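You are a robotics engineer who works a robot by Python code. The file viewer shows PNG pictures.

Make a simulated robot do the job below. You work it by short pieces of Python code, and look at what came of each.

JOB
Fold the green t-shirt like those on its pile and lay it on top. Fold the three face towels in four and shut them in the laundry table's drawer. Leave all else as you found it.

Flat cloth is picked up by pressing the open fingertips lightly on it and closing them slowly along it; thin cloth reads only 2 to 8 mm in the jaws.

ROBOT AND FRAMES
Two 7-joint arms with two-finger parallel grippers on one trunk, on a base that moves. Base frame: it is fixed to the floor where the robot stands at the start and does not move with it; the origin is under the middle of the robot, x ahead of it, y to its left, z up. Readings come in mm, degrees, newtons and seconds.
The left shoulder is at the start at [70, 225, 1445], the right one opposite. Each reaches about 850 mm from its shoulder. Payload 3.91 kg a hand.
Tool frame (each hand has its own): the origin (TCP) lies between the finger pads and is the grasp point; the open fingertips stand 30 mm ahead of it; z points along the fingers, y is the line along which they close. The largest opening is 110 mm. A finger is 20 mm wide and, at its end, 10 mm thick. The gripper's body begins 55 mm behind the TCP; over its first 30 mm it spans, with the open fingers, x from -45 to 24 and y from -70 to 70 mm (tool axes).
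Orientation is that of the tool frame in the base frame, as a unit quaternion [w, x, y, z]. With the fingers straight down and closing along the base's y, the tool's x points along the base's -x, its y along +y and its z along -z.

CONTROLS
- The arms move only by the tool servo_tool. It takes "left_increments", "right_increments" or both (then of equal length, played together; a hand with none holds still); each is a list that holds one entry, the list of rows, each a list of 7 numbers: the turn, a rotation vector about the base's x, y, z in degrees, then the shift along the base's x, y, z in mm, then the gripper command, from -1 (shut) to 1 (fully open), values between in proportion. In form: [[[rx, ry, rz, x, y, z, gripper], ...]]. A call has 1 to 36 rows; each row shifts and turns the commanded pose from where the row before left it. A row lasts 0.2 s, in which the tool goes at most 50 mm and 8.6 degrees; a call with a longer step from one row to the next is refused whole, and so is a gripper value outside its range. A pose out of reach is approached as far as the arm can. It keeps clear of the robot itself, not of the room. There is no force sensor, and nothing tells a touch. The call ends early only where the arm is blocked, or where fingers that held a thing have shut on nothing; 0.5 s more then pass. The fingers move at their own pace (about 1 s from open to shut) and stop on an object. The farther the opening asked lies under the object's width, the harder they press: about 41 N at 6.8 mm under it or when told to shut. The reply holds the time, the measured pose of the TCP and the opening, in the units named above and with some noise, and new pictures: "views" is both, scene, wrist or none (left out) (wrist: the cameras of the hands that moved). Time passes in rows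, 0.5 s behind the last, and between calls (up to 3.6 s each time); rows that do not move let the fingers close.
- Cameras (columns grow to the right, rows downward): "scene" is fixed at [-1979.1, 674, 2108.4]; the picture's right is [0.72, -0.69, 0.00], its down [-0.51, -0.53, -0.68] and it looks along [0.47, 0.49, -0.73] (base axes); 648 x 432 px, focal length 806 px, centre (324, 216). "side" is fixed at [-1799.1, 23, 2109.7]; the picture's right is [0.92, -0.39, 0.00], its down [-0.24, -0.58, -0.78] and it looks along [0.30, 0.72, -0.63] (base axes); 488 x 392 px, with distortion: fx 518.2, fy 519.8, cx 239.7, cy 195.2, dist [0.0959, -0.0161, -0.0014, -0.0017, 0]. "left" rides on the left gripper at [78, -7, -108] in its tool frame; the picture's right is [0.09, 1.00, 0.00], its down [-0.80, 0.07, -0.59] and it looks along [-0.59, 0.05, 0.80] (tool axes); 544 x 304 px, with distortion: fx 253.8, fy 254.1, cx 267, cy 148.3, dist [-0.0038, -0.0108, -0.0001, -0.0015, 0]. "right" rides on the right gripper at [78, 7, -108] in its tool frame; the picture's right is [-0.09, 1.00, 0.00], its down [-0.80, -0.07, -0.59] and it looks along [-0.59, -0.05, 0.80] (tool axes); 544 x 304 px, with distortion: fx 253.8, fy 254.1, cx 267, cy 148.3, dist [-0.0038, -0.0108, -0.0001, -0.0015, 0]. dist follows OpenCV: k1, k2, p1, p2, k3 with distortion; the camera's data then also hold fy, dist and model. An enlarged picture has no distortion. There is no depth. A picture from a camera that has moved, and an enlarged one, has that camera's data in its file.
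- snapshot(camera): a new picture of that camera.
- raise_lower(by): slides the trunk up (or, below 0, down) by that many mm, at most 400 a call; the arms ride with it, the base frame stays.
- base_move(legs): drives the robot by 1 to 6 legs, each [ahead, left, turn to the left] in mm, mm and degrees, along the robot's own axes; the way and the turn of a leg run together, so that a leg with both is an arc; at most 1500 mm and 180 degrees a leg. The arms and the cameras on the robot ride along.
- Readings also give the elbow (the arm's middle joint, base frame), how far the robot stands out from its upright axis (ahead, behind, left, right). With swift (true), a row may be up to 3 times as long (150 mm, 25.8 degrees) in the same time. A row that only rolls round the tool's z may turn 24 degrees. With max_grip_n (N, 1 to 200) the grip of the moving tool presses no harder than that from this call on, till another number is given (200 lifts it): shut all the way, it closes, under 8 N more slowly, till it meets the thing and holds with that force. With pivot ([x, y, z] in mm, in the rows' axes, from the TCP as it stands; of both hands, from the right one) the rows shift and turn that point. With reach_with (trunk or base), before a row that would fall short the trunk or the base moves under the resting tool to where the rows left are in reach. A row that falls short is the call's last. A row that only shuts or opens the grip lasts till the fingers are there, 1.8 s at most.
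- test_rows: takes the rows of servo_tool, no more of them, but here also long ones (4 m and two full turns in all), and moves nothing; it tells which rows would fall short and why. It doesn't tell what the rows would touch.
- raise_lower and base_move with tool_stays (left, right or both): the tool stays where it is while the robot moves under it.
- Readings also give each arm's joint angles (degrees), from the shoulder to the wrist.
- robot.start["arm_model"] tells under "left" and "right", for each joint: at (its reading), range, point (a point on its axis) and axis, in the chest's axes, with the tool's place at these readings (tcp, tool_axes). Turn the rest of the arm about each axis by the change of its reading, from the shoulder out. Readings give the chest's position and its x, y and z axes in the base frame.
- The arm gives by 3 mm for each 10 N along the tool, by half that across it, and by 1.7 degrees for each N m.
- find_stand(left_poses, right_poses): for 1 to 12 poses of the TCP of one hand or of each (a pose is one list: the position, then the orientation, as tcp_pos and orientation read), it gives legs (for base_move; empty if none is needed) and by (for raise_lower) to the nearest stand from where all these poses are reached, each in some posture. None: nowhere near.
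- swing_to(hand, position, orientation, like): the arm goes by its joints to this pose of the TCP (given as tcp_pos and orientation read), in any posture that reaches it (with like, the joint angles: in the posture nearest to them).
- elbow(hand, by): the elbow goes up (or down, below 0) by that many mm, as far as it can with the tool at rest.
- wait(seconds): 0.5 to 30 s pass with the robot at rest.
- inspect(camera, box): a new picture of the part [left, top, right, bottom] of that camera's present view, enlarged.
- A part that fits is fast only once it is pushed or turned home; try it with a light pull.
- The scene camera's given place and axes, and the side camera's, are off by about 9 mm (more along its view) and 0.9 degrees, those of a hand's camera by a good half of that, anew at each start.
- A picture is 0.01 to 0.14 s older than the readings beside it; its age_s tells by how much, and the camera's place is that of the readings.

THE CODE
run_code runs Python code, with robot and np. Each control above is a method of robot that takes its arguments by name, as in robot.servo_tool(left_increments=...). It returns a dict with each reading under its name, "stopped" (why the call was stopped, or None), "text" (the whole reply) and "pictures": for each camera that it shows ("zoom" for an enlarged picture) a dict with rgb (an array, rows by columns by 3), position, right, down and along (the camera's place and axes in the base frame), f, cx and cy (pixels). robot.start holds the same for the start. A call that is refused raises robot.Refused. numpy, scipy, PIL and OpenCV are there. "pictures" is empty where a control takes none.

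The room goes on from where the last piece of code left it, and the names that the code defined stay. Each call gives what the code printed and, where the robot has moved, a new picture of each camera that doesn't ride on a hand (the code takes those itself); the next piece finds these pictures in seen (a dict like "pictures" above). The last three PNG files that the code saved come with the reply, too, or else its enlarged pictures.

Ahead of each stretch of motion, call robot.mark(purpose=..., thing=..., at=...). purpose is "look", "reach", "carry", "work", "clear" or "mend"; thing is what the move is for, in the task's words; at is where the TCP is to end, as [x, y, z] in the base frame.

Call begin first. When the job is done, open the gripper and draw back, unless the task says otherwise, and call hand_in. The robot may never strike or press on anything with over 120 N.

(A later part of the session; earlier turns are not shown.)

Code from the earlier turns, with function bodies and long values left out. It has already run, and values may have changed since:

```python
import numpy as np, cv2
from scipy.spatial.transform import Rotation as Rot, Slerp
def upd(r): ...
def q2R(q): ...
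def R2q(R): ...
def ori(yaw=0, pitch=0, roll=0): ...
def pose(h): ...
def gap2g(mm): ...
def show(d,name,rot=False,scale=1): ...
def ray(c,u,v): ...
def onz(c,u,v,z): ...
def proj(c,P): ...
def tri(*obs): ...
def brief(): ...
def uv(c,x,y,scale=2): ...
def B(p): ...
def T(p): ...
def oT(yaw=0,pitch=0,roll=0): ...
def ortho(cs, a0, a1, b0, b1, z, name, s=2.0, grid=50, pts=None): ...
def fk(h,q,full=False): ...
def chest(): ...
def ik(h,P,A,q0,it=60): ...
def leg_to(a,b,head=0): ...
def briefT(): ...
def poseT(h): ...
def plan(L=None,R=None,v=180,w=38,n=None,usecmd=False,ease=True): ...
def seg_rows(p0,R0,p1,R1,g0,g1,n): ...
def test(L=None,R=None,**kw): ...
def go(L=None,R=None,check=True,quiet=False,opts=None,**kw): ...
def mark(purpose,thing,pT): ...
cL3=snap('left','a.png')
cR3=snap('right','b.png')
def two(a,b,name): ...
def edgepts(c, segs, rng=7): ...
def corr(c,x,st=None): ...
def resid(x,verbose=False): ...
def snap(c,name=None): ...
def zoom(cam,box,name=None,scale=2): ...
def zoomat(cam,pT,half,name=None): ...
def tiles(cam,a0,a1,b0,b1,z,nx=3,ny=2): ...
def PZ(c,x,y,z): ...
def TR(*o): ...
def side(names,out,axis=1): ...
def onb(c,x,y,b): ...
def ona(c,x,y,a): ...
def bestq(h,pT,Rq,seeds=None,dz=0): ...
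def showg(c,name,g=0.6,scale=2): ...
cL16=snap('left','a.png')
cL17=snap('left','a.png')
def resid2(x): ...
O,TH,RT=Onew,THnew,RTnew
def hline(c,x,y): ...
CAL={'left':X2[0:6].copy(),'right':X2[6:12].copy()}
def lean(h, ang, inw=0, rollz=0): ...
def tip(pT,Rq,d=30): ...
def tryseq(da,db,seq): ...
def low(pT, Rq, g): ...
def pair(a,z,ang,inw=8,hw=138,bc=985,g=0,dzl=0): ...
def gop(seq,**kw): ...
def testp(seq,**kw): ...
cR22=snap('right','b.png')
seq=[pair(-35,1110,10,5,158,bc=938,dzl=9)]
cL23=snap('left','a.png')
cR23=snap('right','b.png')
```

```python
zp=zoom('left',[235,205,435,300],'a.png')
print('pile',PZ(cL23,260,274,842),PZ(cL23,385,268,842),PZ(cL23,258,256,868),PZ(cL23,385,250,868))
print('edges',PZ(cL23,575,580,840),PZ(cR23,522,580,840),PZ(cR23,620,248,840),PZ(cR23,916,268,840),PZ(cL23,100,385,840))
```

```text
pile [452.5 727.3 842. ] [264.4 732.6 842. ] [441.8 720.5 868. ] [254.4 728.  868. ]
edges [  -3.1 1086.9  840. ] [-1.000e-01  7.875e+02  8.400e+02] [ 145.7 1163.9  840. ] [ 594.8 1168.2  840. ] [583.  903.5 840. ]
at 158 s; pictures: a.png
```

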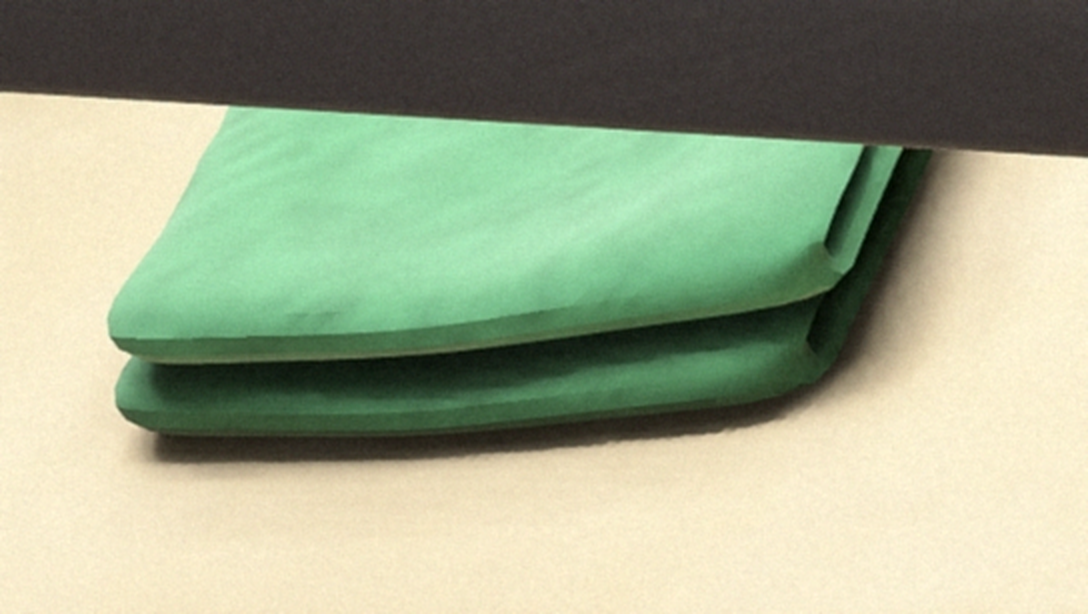

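```python
mark('carry','green t-shirt',[235,932,1050])
upd(robot.raise_lower(by=-90))
upd(robot.base_move(legs=[leg_to(-208,928)])); briefT()
cL24=snap('left','a.png'); cR24=snap('right','b.png')
```

```text
left [ 235.2 1091.1 1057.1] z [ 0.17 -0.09 -0.98] y [ 0.98 -0.    0.17] gap 3.5 J [103.0, 49.4, -113.0, 120.0, -66.2, -7.0, 68.1] elb [  72. 1366. 1396.]
right [ 232.5  769.5 1048.7] z [ 0.17  0.09 -0.98] y [-0.98  0.   -0.17] gap 3.0 J [103.2, 47.0, -115.0, 119.8, -64.1, -7.8, 69.8] elb [  79.  493. 1398.]
t 162.5 base [-210.  924.] -0.3 chest z 1356.8 stopped None
at 163 s; pictures: scene, side, a.png, b.png
```

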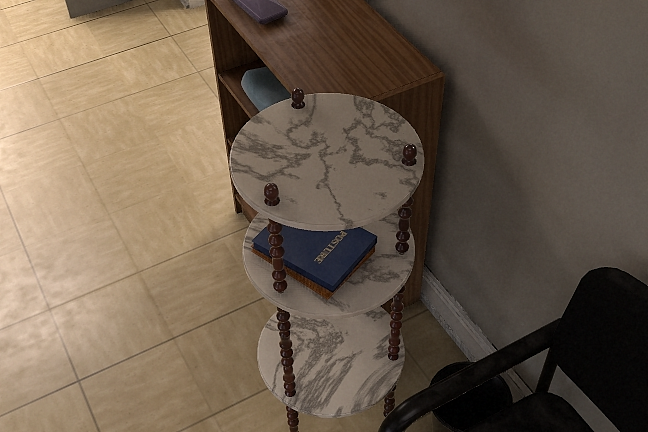

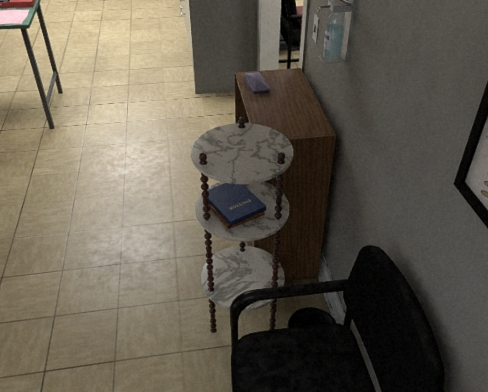

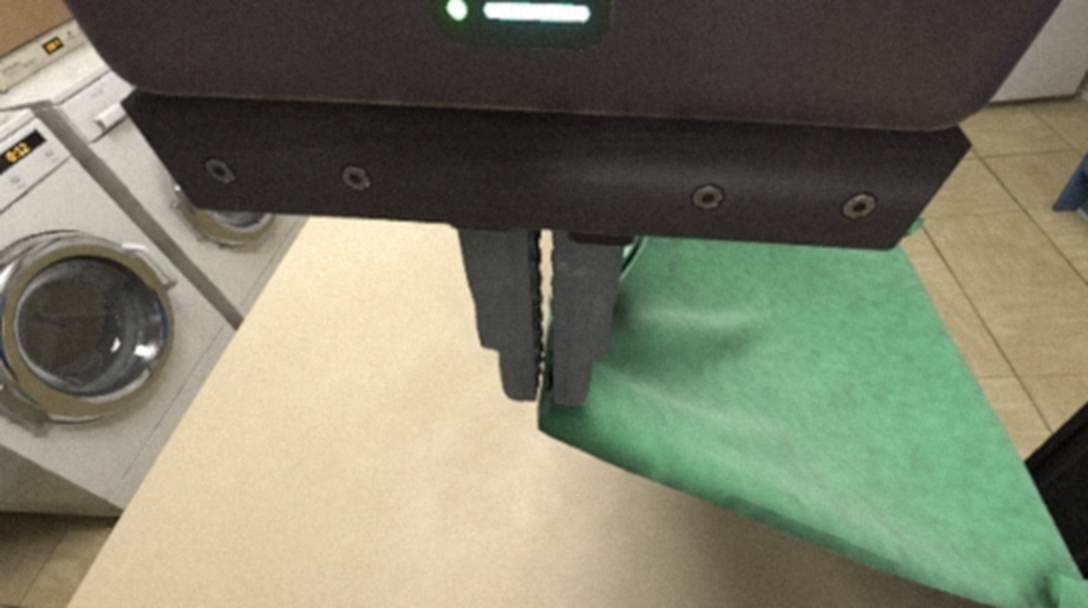

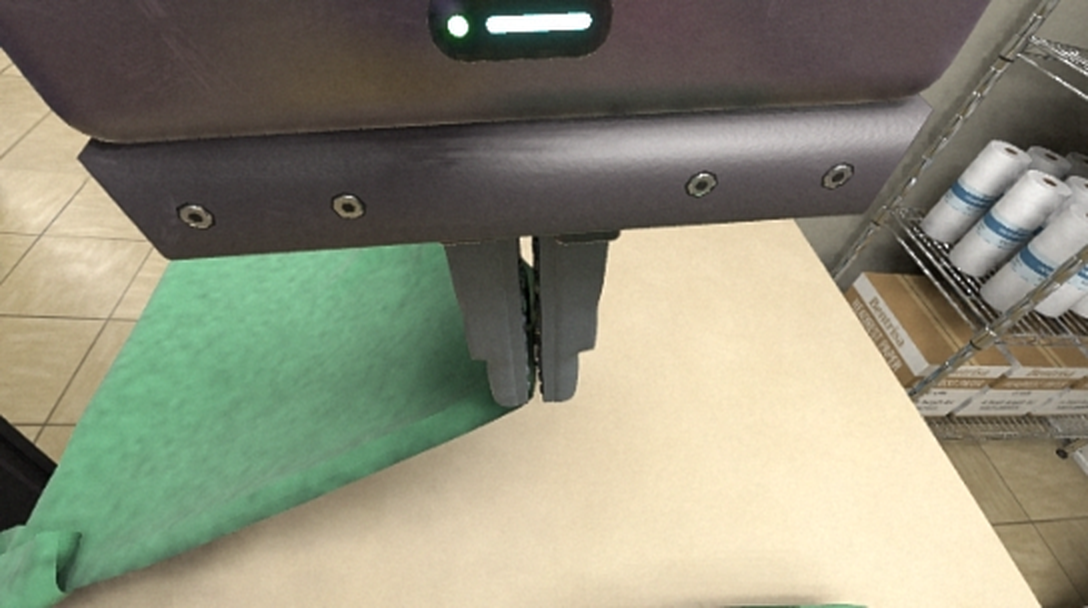

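```python
def pairA(a,z,ang,g,da=9,hw=159,bc=932,inw=2):
    l,r=pair(a,z,ang,inw,hw,bc,g); return ((l[0]+[da,0,0],l[1],g),r)
for an in (-12,-6,0):
    seq=[pairA(360,900,0,0,da=5),pairA(408,856,an,0)]
    t=testp(seq)[1]; print(an,t[:90])
    if 'every row' in t: break
mark('carry','green t-shirt',seq[1][0][0])
gop(seq,v=[130,70],quiet=True)
mark('clear','green t-shirt',[230,1130,1120])
Lw=[(None,None,34),(seq[1][0][0]+[-4,0,45],None,40),([235,1140,1130],oT(-90,0),110)]
Rw=[(None,None,34),(seq[1][1][0]+[-4,0,45],None,40),([235,725,1130],oT(90,0),110)]
print(test(Lw,Rw))
go(Lw,Rw,n=[4,3,7])
tR=tiles('right',-60,480,650,1220,845,3,2); tL=tiles('left',-60,480,650,1220,845,3,2)
ortho(tR,-80,500,640,1230,845,'a.png',s=1.6); ortho(tL,-80,500,640,1230,845,'b.png',s=1.6)
```

```text
-12 left hand would fall short: row 9 (row 9: joint 3 at its end (1 is at the shoulder); short
-6 left hand would fall short: row 8 (row 8: joint 3 at its end (1 is at the shoulder); short
0 every row is in reach
(11, 'every row is in reach')
left [ 232.8 1141.1 1130.5] z [-0. -0. -1.] y [ 1.  0. -0.] gap 110.0 J [122.0, 47.7, -122.1, 115.1, -74.2, 15.9, 63.8] elb [  52. 1361. 1463.]
right [ 231.8  724.4 1130.7] z [-0.    0.01 -1.  ] y [-1. -0.  0.] gap 109.8 J [119.9, 46.1, -119.2, 115.0, -74.8, 15.4, 65.6] elb [  60.  496. 1459.]
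t 173.9 base [-204.  926.] -0.1 chest z 1357.8 stopped None
at 174 s; pictures: scene, side, a.png, b.png
```

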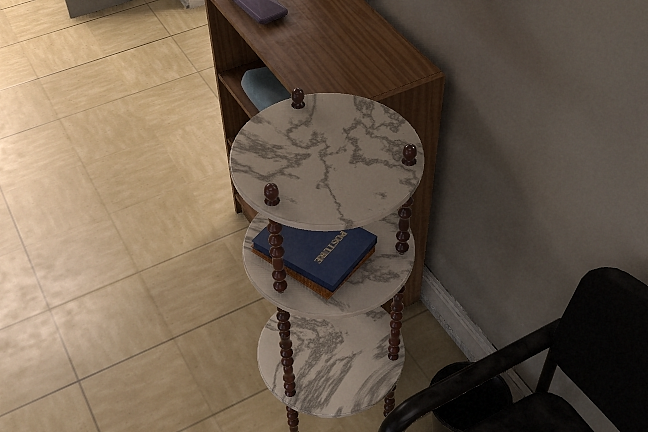

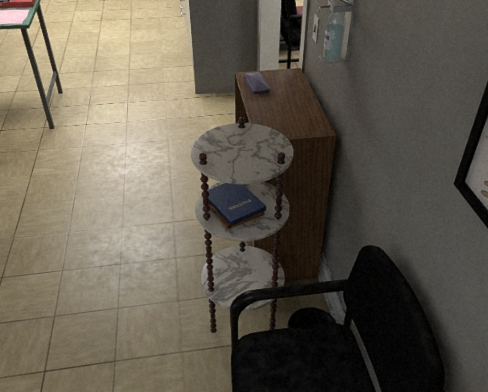

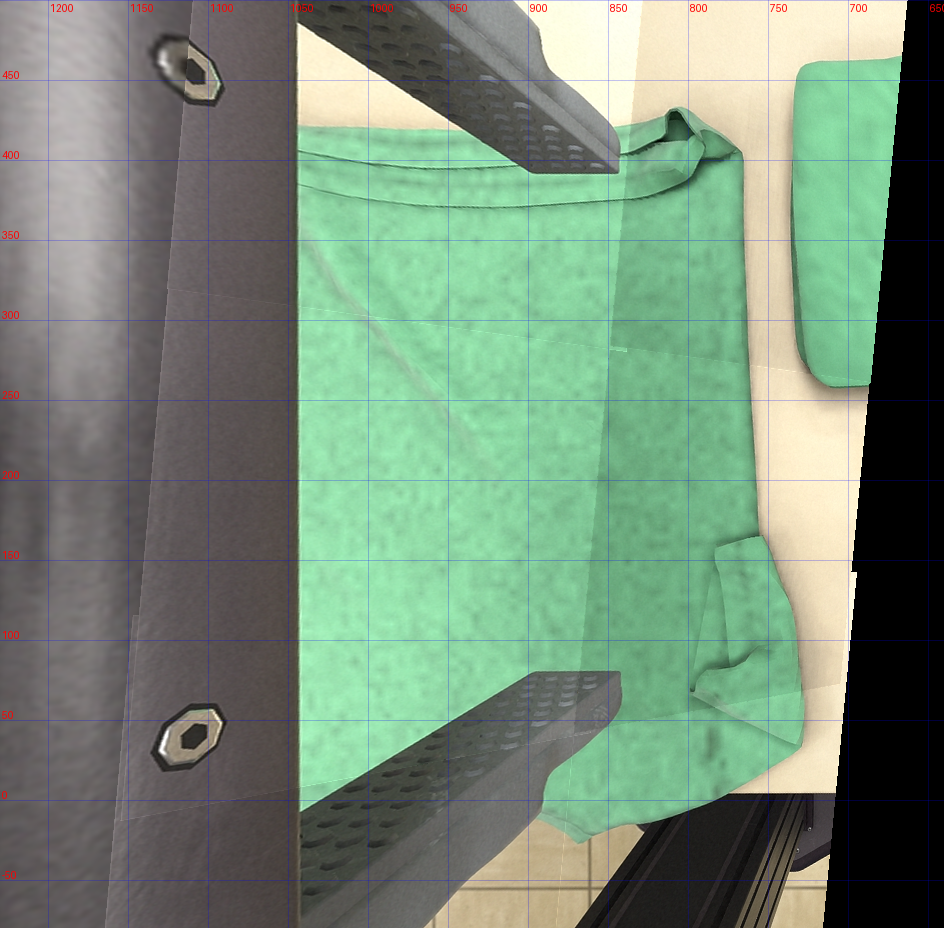

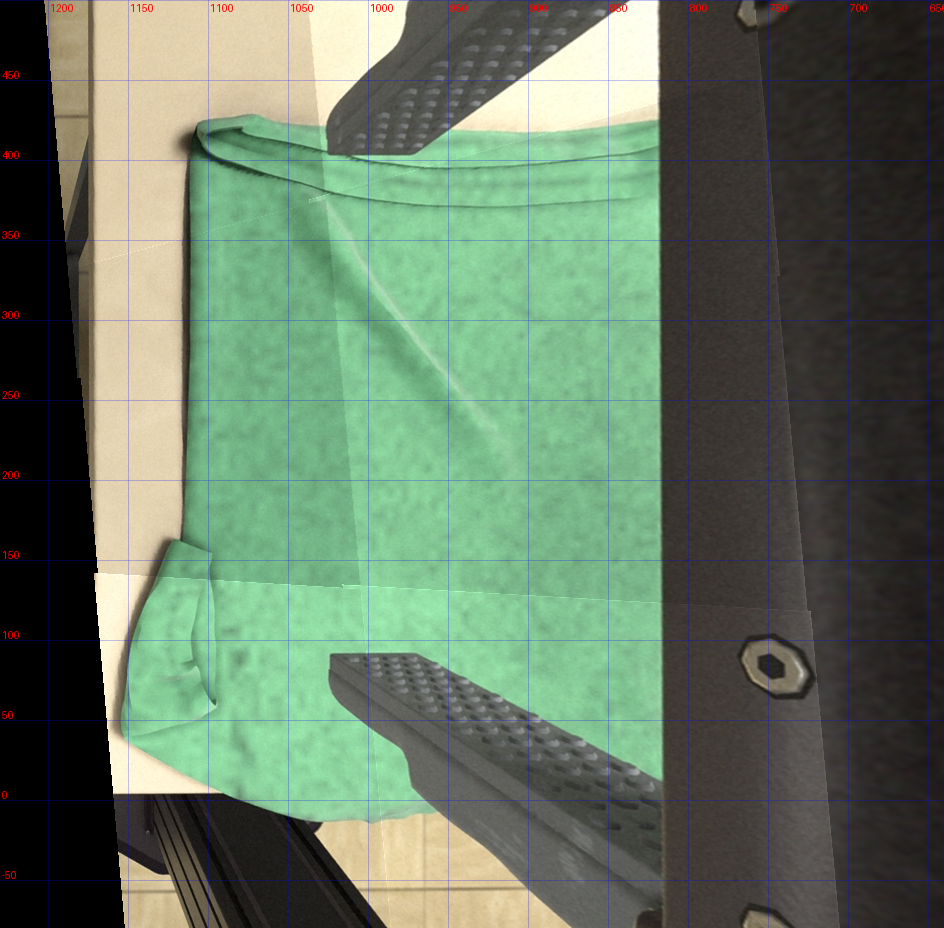

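```python
zh1=zoomat('right',[405,800,850],45,'a.png'); zh2=zoomat('left',[405,1075,850],45,'b.png'); zh3=zoomat('left',[400,920,850],55,'c.png')
```

```text
at 174 s; pictures: a.png, b.png, c.png
```

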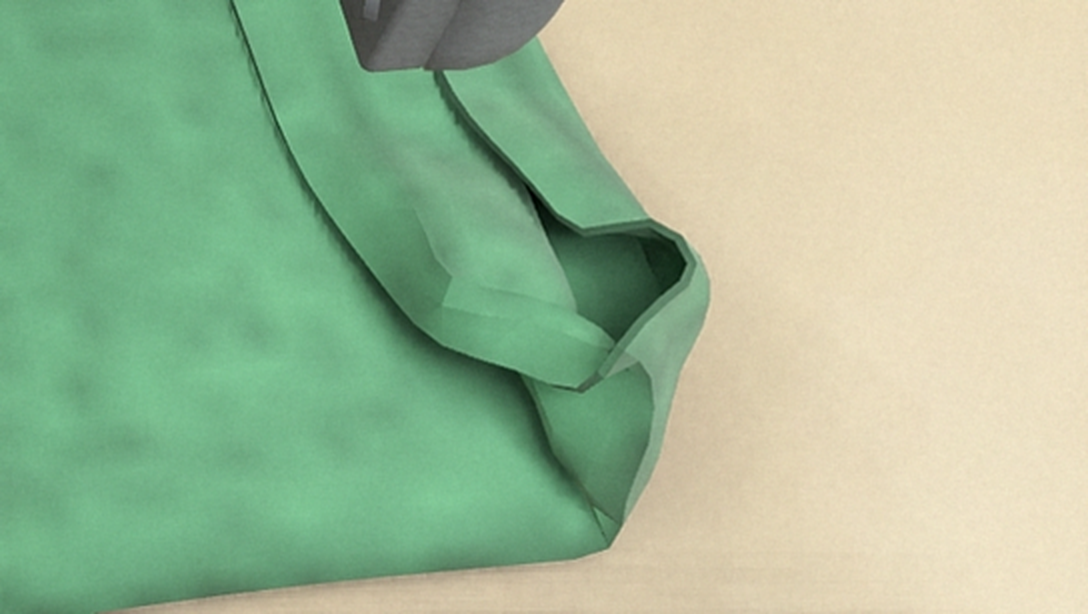

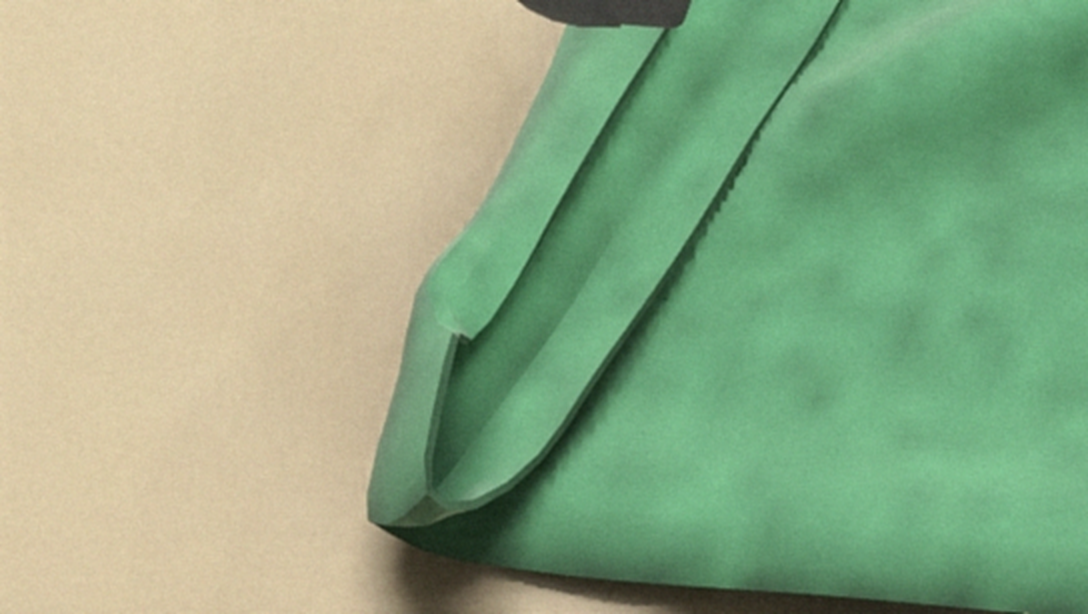

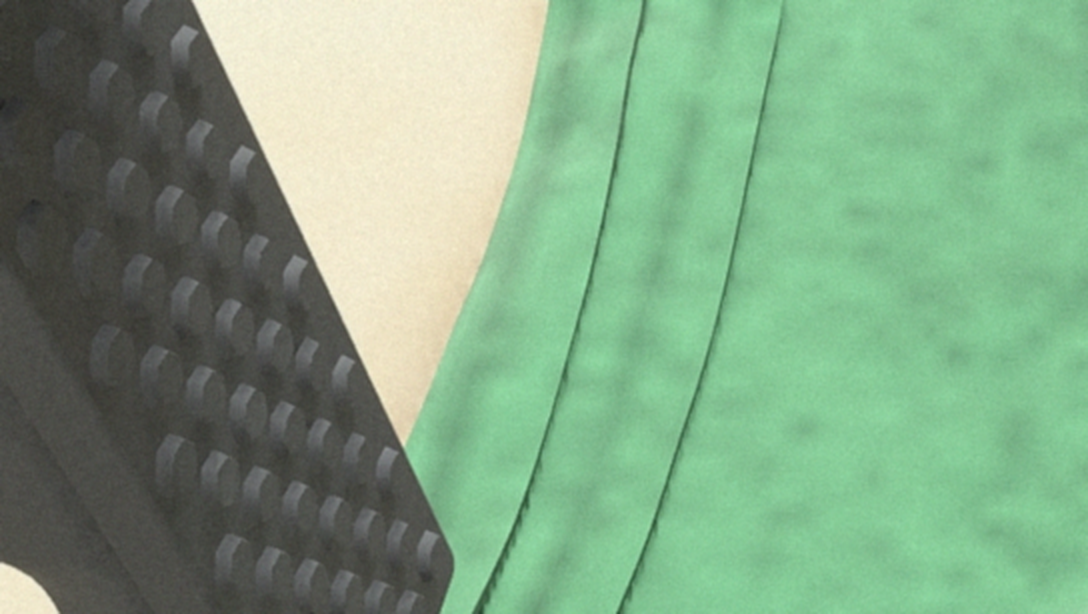

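```python
print(PZ(zh1,580,390,865),PZ(zh2,432,490,865))
mark('mend','green t-shirt',[405,790,890])
upd(robot.raise_lower(by=-70))
Lw=[([408,1108,945],oT(-90,0),44)]; Rw=[([400,778,945],oT(90,0),44)]
print(test(Lw,Rw))
go(Lw,Rw)
zr=zoomat('right',[402,790,860],42,'a.png'); zl=zoomat('left',[408,1095,860],42,'b.png')
```

```text
[399.3 782.1 865. ] [ 406.3 1107.2  865. ]
(6, 'every row is in reach')
left [ 411.7 1107.   942.9] z [ 0.  0. -1.] y [ 1. -0.  0.] gap 43.5 J [97.2, 16.7, -125.8, 58.6, -63.4, 22.6, 45.1] elb [ 156. 1220. 1314.]
right [402.3 777.4 942.7] z [ 0.  0. -1.] y [-1. -0. -0.] gap 43.8 J [97.8, 13.8, -125.9, 61.0, -62.6, 22.3, 50.2] elb [ 159.  645. 1318.]
t 177.9 base [-204.  926.] -0.1 chest z 1288.8 stopped None
at 178 s; pictures: scene, side, a.png, b.png
```

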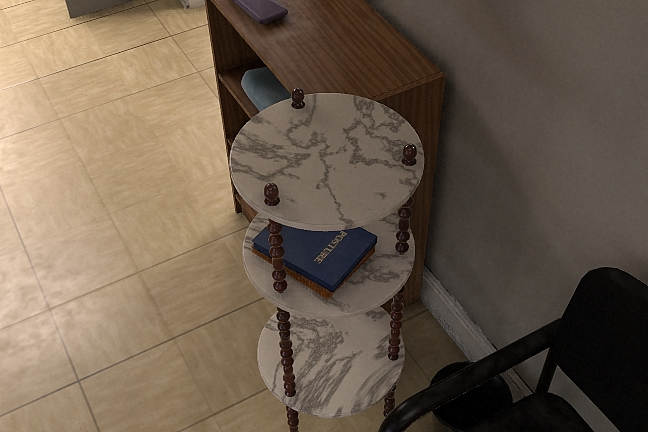

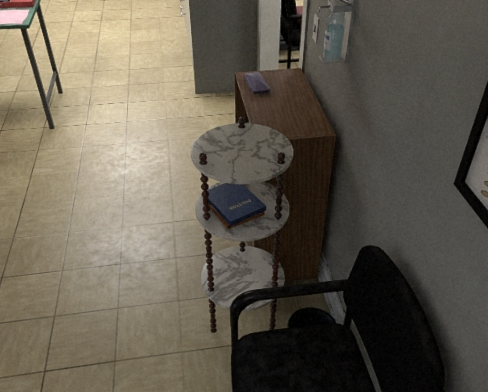

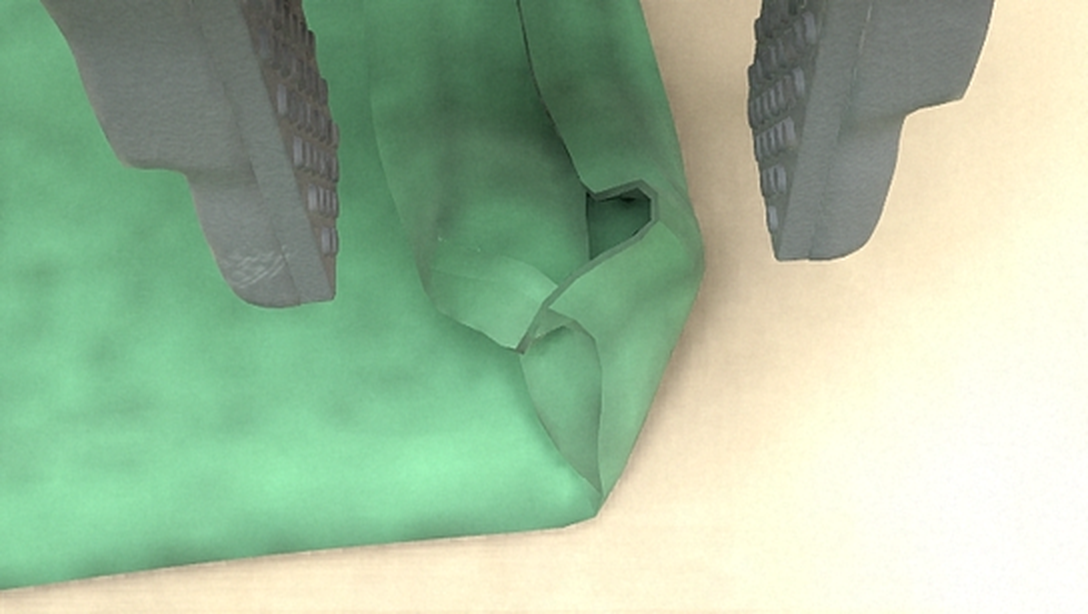

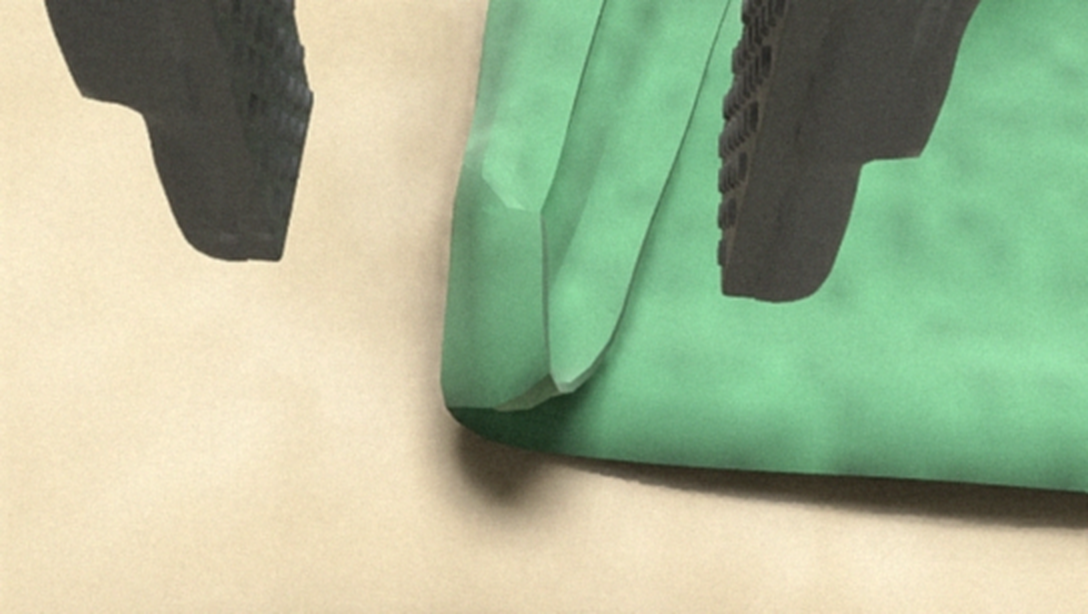

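```python
print('R tip',TR((zr,520,352),(zh1,581,390)),'R seam',TR((zr,548,305),(zh1,615,348)),'R loop',TR((zr,652,200),(zh1,692,262)),'kink',TR((zr,594,195),(zh1,582,232)),'base',TR((zr,597,516),(zh1,610,546)))
print('L seam',TR((zl,552,378),(zh2,431,488)),'L tip',TR((zl,565,390),(zh2,445,502)),'kink',TR((zl,541,212),(zh2,457,335)),'base',TR((zl,447,407),(zh2,369,520)))
```

```text
R tip (array([398. , 780.6, 868. ]), [0.3, 0.3]) R seam (array([402.1, 784. , 873.8]), [0.2, 0.2]) R loop (array([416.4, 795.6, 876. ]), [0.9, 0.9]) kink (array([410. , 807.4, 859.3]), [0.1, 0.1]) base (array([406.9, 767.5, 840.7]), [0.4, 0.4])
L seam (array([ 406.3, 1107. ,  865.4]), [0.0, 0.0]) L tip (array([ 404.6, 1108.1,  863.9]), [0.2, 0.2]) kink (array([ 409.1, 1086. ,  869.2]), [0.9, 0.9]) base (array([ 420.5, 1107.3,  851.4]), [0.7, 0.7])
at 178 s; pictures: none, as the robot has not moved
```

```python
oL,oR=oT(-90,0),oT(90,0)
Lw=[([409,1101,885],oL,42),(None,None,0),(None,None,0)]; Rw=[([403,780,890],oR,42),(None,None,0),(None,None,0)]
go(Lw,Rw,n=[3,5,2])
Lw=[([425,1104,886],oL,0),([438,1106,876],oL,0)]; Rw=[([422,766,888],oR,0),([436,762,876],oR,0)]
go(Lw,Rw,n=[3,3])
cL25=snap('left','a.png'); cR25=snap('right','b.png')
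```

```text
left [ 407.8 1100.9  886.3] z [-0.  0. -1.] y [ 1.  0. -0.] gap 2.0 J [90.0, 13.8, -126.3, 53.1, -59.7, 20.6, 45.1] elb [ 160. 1206. 1277.]
right [401.3 780.7 890.6] z [-0. -0. -1.] y [-1.    0.01  0.  ] gap 2.8 J [91.1, 11.0, -126.7, 55.0, -59.3, 20.6, 49.6] elb [ 162.  659. 1283.]
t 182.8 base [-204.  926.] -0.1 chest z 1288.8 stopped None
left [ 439.4 1105.6  877.9] z [ 0. -0. -1.] y [1. 0. 0.] gap 2.0 J [84.5, 5.4, -128.4, 32.9, -61.0, 28.1, 37.1] elb [ 162. 1163. 1247.]
right [437.8 762.1 877. ] z [-0. -0. -1.] y [-1. -0.  0.] gap 3.0 J [84.6, 2.5, -131.1, 32.1, -60.1, 30.2, 39.7] elb [ 162.  702. 1247.]
t 184.6 base [-204.  926.] -0.1 chest z 1288.4 stopped None
at 185 s; pictures: scene, side, a.png, b.png
```

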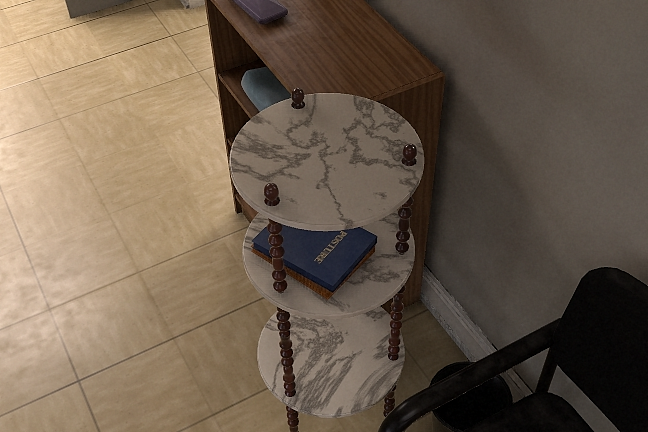

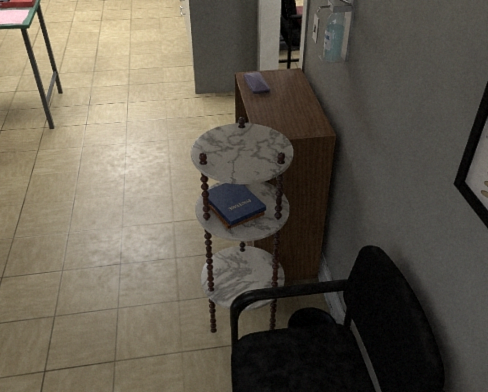

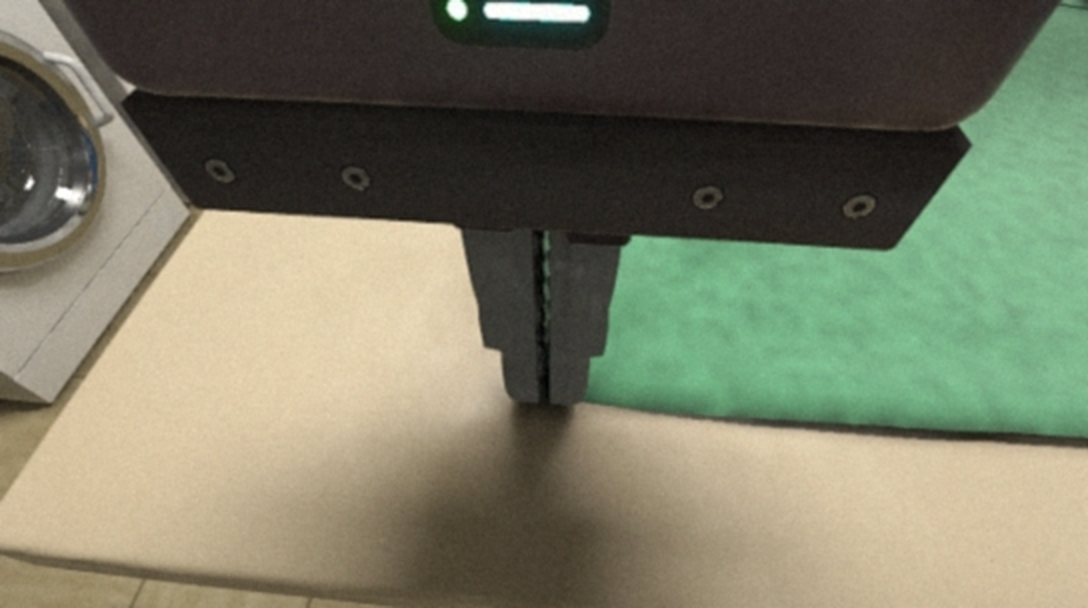

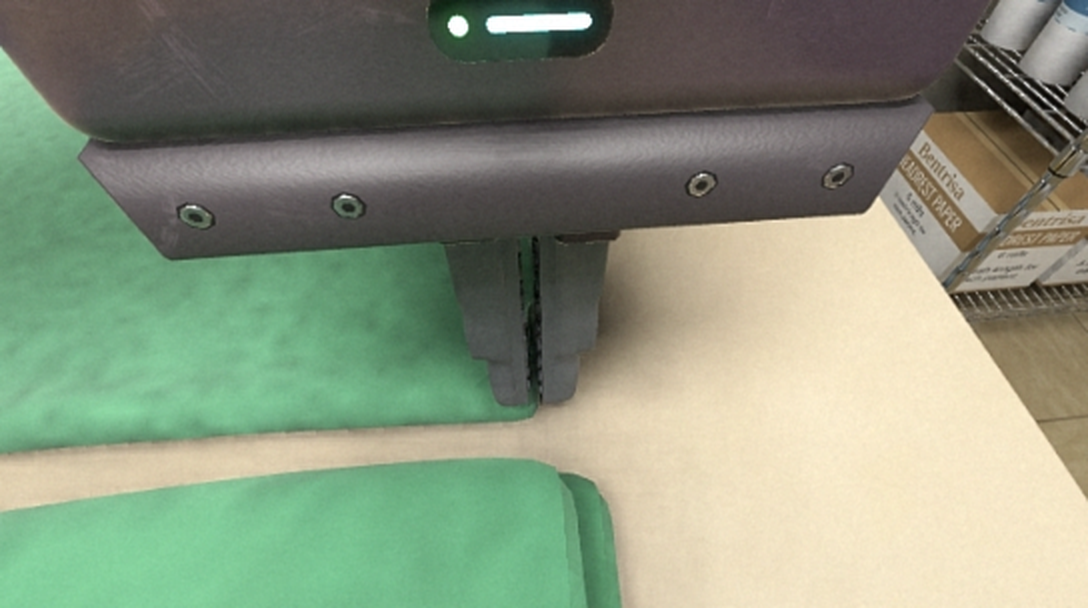

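```python
mark('reach','green t-shirt',[95,740,875])
Lw=[([440,1106,877],oL,22),([449,1106,900],oL,26),([260,1075,1075],oT(-80,0),110)]
print(test(Lw))
go(Lw,n=[3,2,7])
tL=tiles('left',-60,500,700,1150,845,3,2); show(tL[0],'b.png',True,2)
ortho(tL,-80,520,700,1180,845,'a.png',s=1.8)
```

```text
(10, 'every row is in reach')
left [ 258.4 1075.  1073. ] z [-0.    0.01 -1.  ] y [ 0.99  0.17 -0.  ] gap 110.0 J [121.0, 34.0, -119.2, 107.9, -72.4, 20.6, 80.4] elb [  92. 1303. 1411.]
right [438.3 762.3 876.3] z [-0. -0. -1.] y [-1. -0.  0.] gap 3.0 J [84.8, 2.6, -131.0, 32.3, -60.3, 30.2, 39.7] elb [ 162.  701. 1246.]
t 188.1 base [-204.  926.] -0.1 chest z 1286.1 stopped None
at 188 s; pictures: scene, side, b.png, a.png
```

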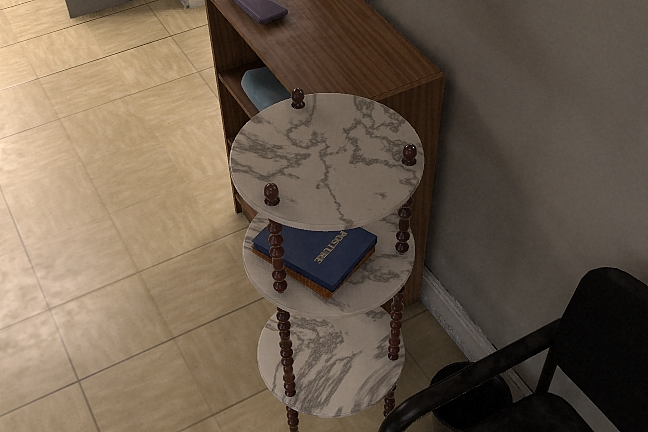

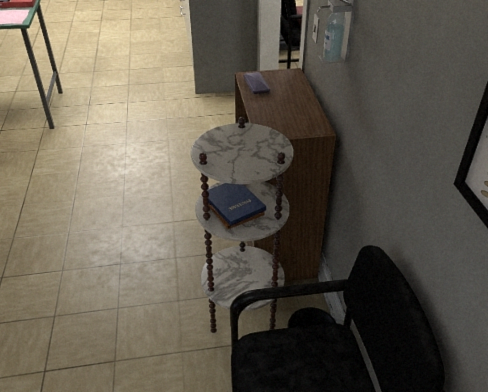

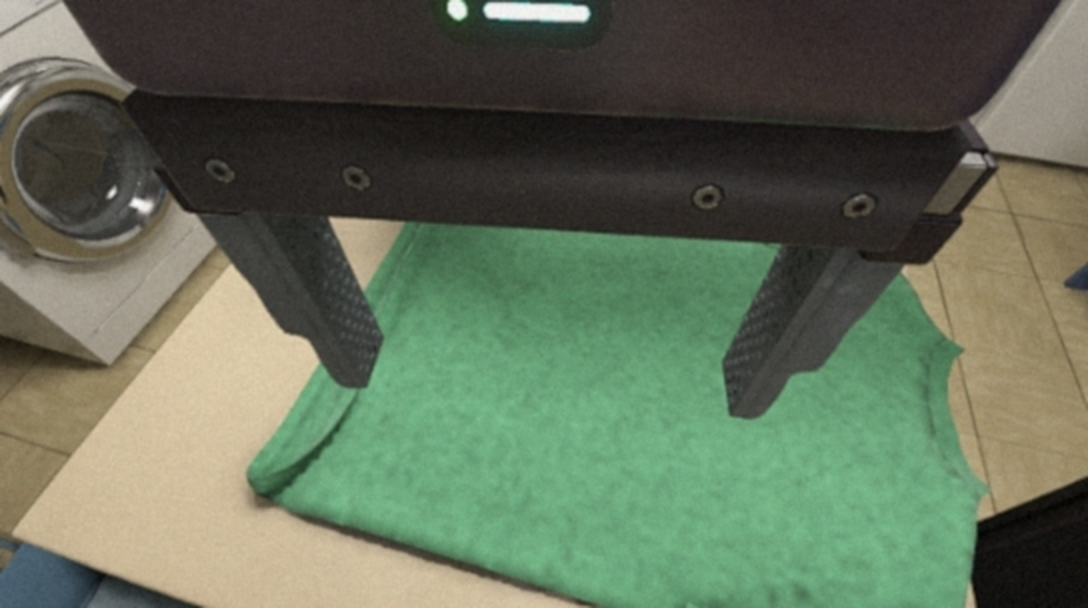

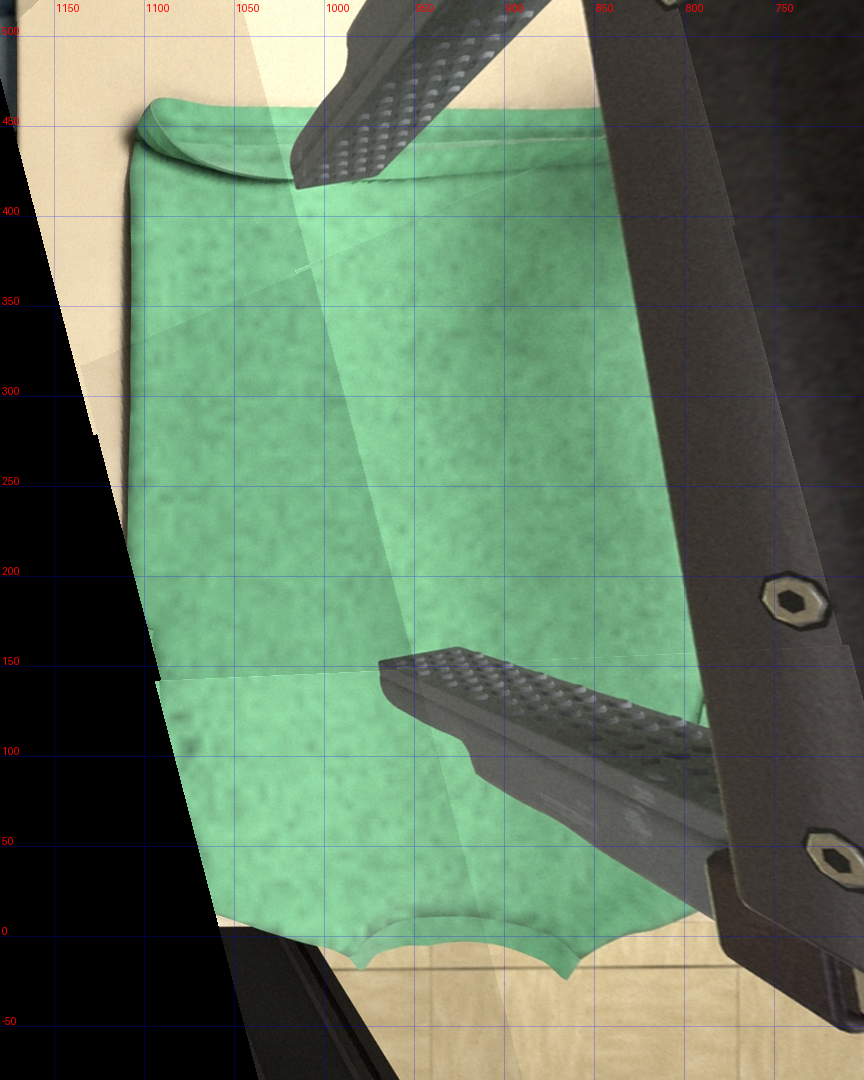

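```python
def arc(P0,P1,h,ts):
    P0=np.array(P0,float);P1=np.array(P1,float)
    return [P0+(P1-P0)*(1-np.cos(np.pi*t))/2+np.array([0,0,h*np.sin(np.pi*t)]) for t in ts]
ts=[0.17,0.33,0.5,0.67,0.83,1.0]
def foldR(PL0,PL1,PR0,PR1,yL=0,yR1=-25):
    Lw=[];Rw=[]
    for t,pl_,pr_ in zip(ts,arc(PL0,PL1,55,ts),arc(PR0,PR1,50,ts)):
        ol=oT(yL,0,-30*t); orr=RT*Rot.from_euler('y',-12*t,degrees=True)*ori(90+(yR1-90)*t)
        Lw.append((tip(pl_,ol),ol,0)); Rw.append((tip(pr_,orr),orr,0))
    return Lw,Rw
Lf,Rf=foldR([100,755,843],[100,903,858],[438,762,846],[436,905,856])
pre=[([150,880,1000],oT(-35,0),70),([100,745,950],oT(0,0),46),([100,745,873],oT(0,0),46)]
print(test(pre+Lf,[(None,)]*3+Rf))
```

```text
(33, 'left hand would fall short: row 10, 11, 12 (row 10: joint 5, 7 at its end (1 is at the shoulder); short by 19.0 mm and 4.0 degrees; another posture of the arm reaches the last pose; with reach_with the robot looks for a place from which the rows are in reach)')
at 188 s; pictures: scene, side
```

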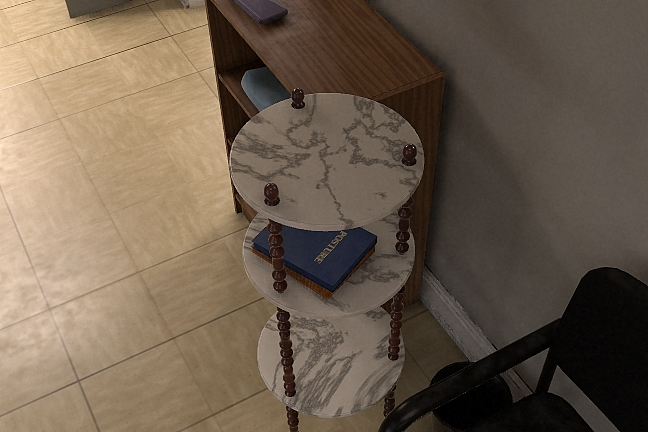

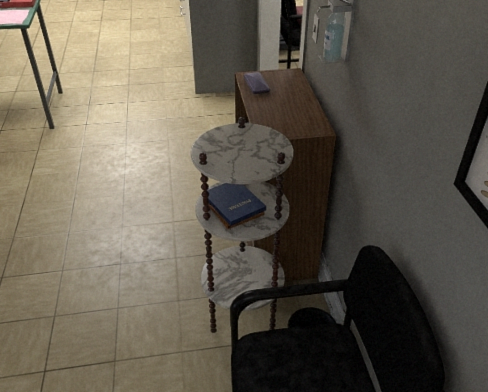

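```python
def foldR(PL0,PL1,PR0,PR1,yR1=-25,lean1=35):
    Lw=[];Rw=[]
    for t,pl_,pr_ in zip(ts,arc(PL0,PL1,55,ts),arc(PR0,PR1,50,ts)):
        ol=oT(-180,0,lean1*t); orr=RT*Rot.from_euler('y',-12*t,degrees=True)*ori(90+(yR1-90)*t)
        Lw.append((tip(pl_,ol),ol,0)); Rw.append((tip(pr_,orr),orr,0))
    return Lw,Rw
Lf,Rf=foldR([100,755,843],[100,903,858],[438,762,846],[436,905,856])
pre=[([150,880,1000],oT(-140,0),70),([100,745,950],oT(-180,0),46),([100,745,873],oT(-180,0),46)]
print(test(pre+Lf,[(None,)]*3+Rf))
for w_ in (pre[1],Lf[2],Lf[-1]): print(bestq('left',*w_[:2])[0])
for w_ in (Rf[2],Rf[-1]): print(bestq('right',*w_[:2])[0])
```

```text
(35, "left hand would fall short: row 13, 14 (row 13: the arm would meet the robot's body; short by 23.0 mm and 6.0 degrees; another posture of the arm reaches the last pose; with reach_with the robot looks for a place from which the rows are in reach)")
([96.0, -23.0, -108.0, 83.0, -70.0, 8.0, 17.0], 1.4, 0, [135.0, 1015.0, 1308.0])
([83.0, 12.0, -104.0, 112.0, -61.0, -15.0, 6.0], 0.0, 23, [162.0, 1191.0, 1244.0])
([46.0, 46.0, -83.0, 120.0, -46.0, -21.0, -39.0], 0.0, 24, [31.0, 1350.0, 1132.0])
([85.0, 5.0, -102.0, 41.0, -73.0, 2.0, 95.0], 0.0, 11, [166.0, 691.0, 1254.0])
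([52.0, -4.0, -32.0, 42.0, -57.0, -70.0, 107.0], 0.0, 19, [111.0, 729.0, 1113.0])
at 188 s; pictures: scene, side
```

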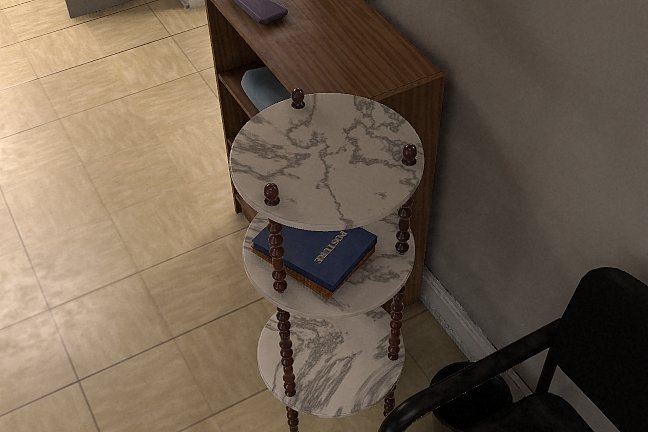

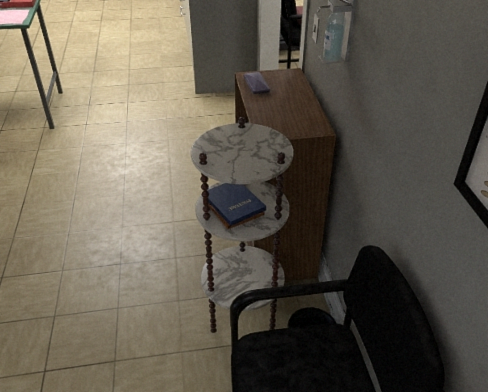

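```python
oh=oT(-180,0,15)
pre=[([160,920,990],oT(-140,0,10),70),(tip([100,765,890],oh),oh,46),([100,745,873],oT(-180,0),46)]
print(test(pre+Lf,[(None,)]*3+Rf))
mark('reach','green t-shirt',[100,745,873])
go(pre[:2])
cL26=snap('left','a.png'); tL=tiles('left',-20,200,680,860,850,2,2); ortho(tL,-30,200,670,880,850,'b.png',s=3.5,grid=25)
```

```text
(34, "left hand would fall short: row 16 (row 16: the arm would meet the robot's body; short by 18.0 mm and 5.0 degrees; another posture of the arm reaches the last pose; with reach_with the robot looks for a place from which the rows are in reach)")
left [ 99.1 771.4 918.8] z [-0.01 -0.26 -0.97] y [ 0.   -0.97  0.26] gap 45.5 J [100.0, -10.8, -119.5, 101.2, -43.3, -1.3, 21.2] elb [ 154. 1077. 1328.]
right [437.9 761.  875.9] z [-0. -0. -1.] y [-1. -0.  0.] gap 3.0 J [84.6, 2.4, -131.2, 32.0, -60.2, 30.4, 39.7] elb [ 163.  703. 1246.]
t 191.4 base [-204.  926.] -0.1 chest z 1287.0 stopped None
at 191 s; pictures: scene, side, a.png, b.png
```

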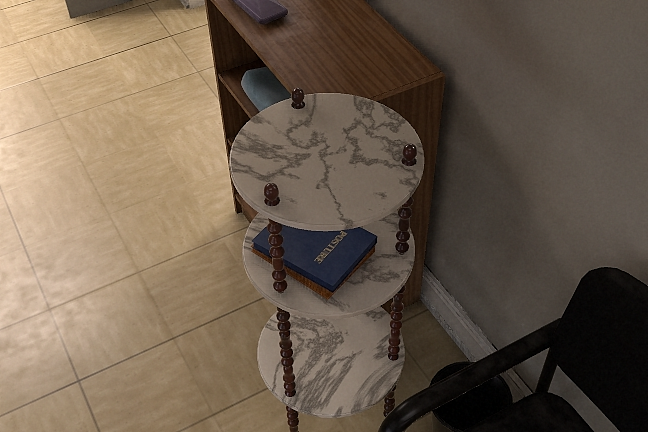

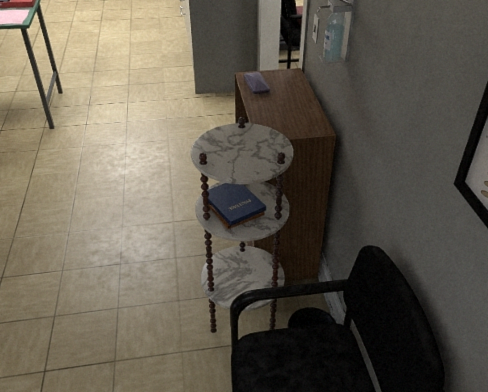

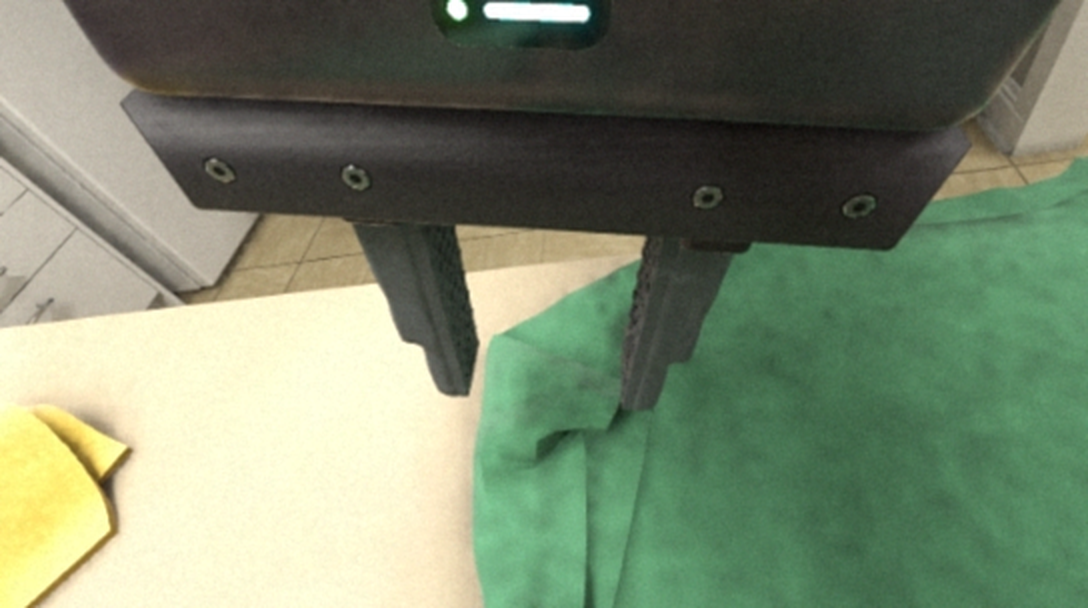

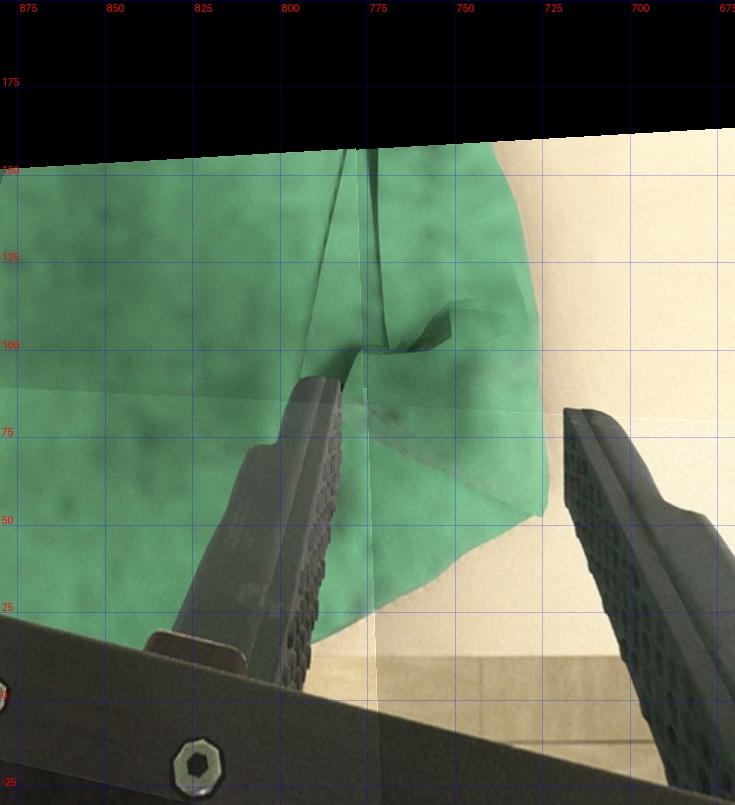

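```python
for yaw,pit,a_ in [(-180,0,80),(-180,-15,90),(-180,-25,90),(-180,-35,90),(-195,-20,90),(-200,-28,90),(-180,15,90)]:
    o=oT(yaw,pit); print(yaw,pit,a_,test([(tip([a_,738,843],o),o,48)],v=100)[1][:120])
```

```text
-180 0 80 left hand would fall short: row 3 (row 3: the arm would meet the robot's body; short by 11.0 mm and 3.0 degrees; the las
-180 -15 90 left hand would fall short: row 3 (row 3: the arm would meet the robot's body; short by 20.0 mm and 7.0 degrees; no clea
-180 -25 90 left hand would fall short: row 3, 4 (row 3: the arm would meet the robot's body; short by 9.0 mm and 4.0 degrees; anoth
-180 -35 90 left hand would fall short: row 4, 5, 6 (row 4: the arm would meet the robot's body; short by 10.0 mm and 6.0 degrees; a
-195 -20 90 left hand would fall short: row 4 (row 4: the arm would meet the robot's body; short by 7.0 mm and 4.0 degrees; another 
-200 -28 90 every row is in reach
-180 15 90 left hand would fall short: row 3 (row 3: the arm would meet the robot's body; short by 18.0 mm and 7.0 degrees; no clea
at 191 s; pictures: scene, side
```

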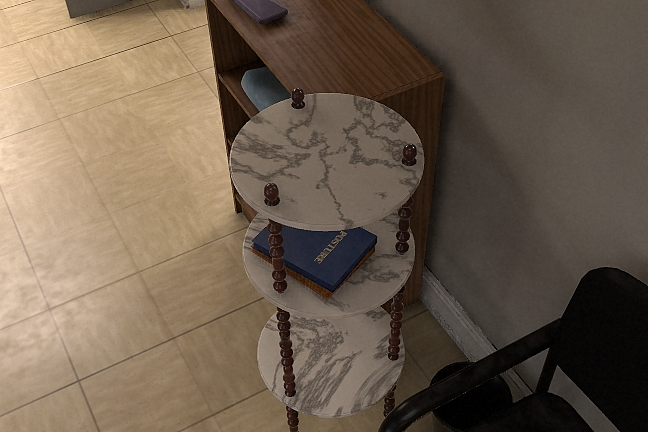

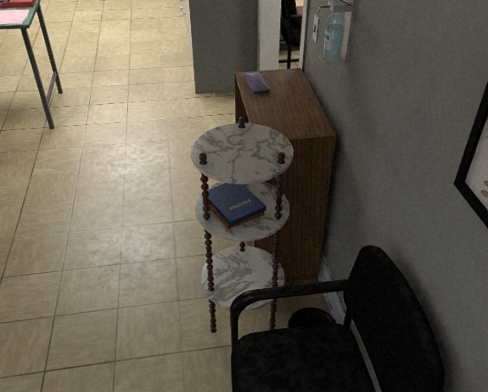

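```python
def foldR(PL0,PL1,PR0,PR1,o0,yR1=-25,lean1=35):
    Lw=[];Rw=[]; sl=Slerp([0,1],Rot.concatenate([o0,oT(-180,-12,lean1)]))
    for t,pl_,pr_ in zip(ts,arc(PL0,PL1,55,ts),arc(PR0,PR1,50,ts)):
        ol=sl(t); orr=RT*Rot.from_euler('y',-12*t,degrees=True)*ori(90+(yR1-90)*t)
        Lw.append((tip(pl_,ol),ol,0)); Rw.append((tip(pr_,orr),orr,0))
    return Lw,Rw
for yaw,pit in [(-200,-20),(-205,-20),(-200,-24),(-200,-28)]:
    o=oT(yaw,pit); zt=843+10*np.sin(np.radians(-pit))
    Lf,Rf=foldR([98,756,zt],[98,900,860],[438,762,846],[436,905,856],o)
    pre=[(tip([92,738,875],o),o,50),(tip([92,738,zt],o),o,50),(tip([98,755,zt],o),o,0)]
    print(yaw,pit,test(pre+Lf,[(None,)]*3+Rf)[1][:150])
```

```text
-200 -20 left hand would fall short: row 5 (row 5: the arm would meet the robot's body; short by 7.0 mm and 6.0 degrees; another posture of the arm reaches the
-205 -20 every row is in reach
-200 -24 left hand would fall short: row 5 (row 5: the arm would meet the robot's body; short by 7.0 mm and 6.0 degrees; another posture of the arm reaches the
-200 -28 left hand would fall short: row 5 (row 5: the arm would meet the robot's body; short by 8.0 mm and 7.0 degrees; another posture of the arm reaches the
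at 191 s; pictures: scene, side
```

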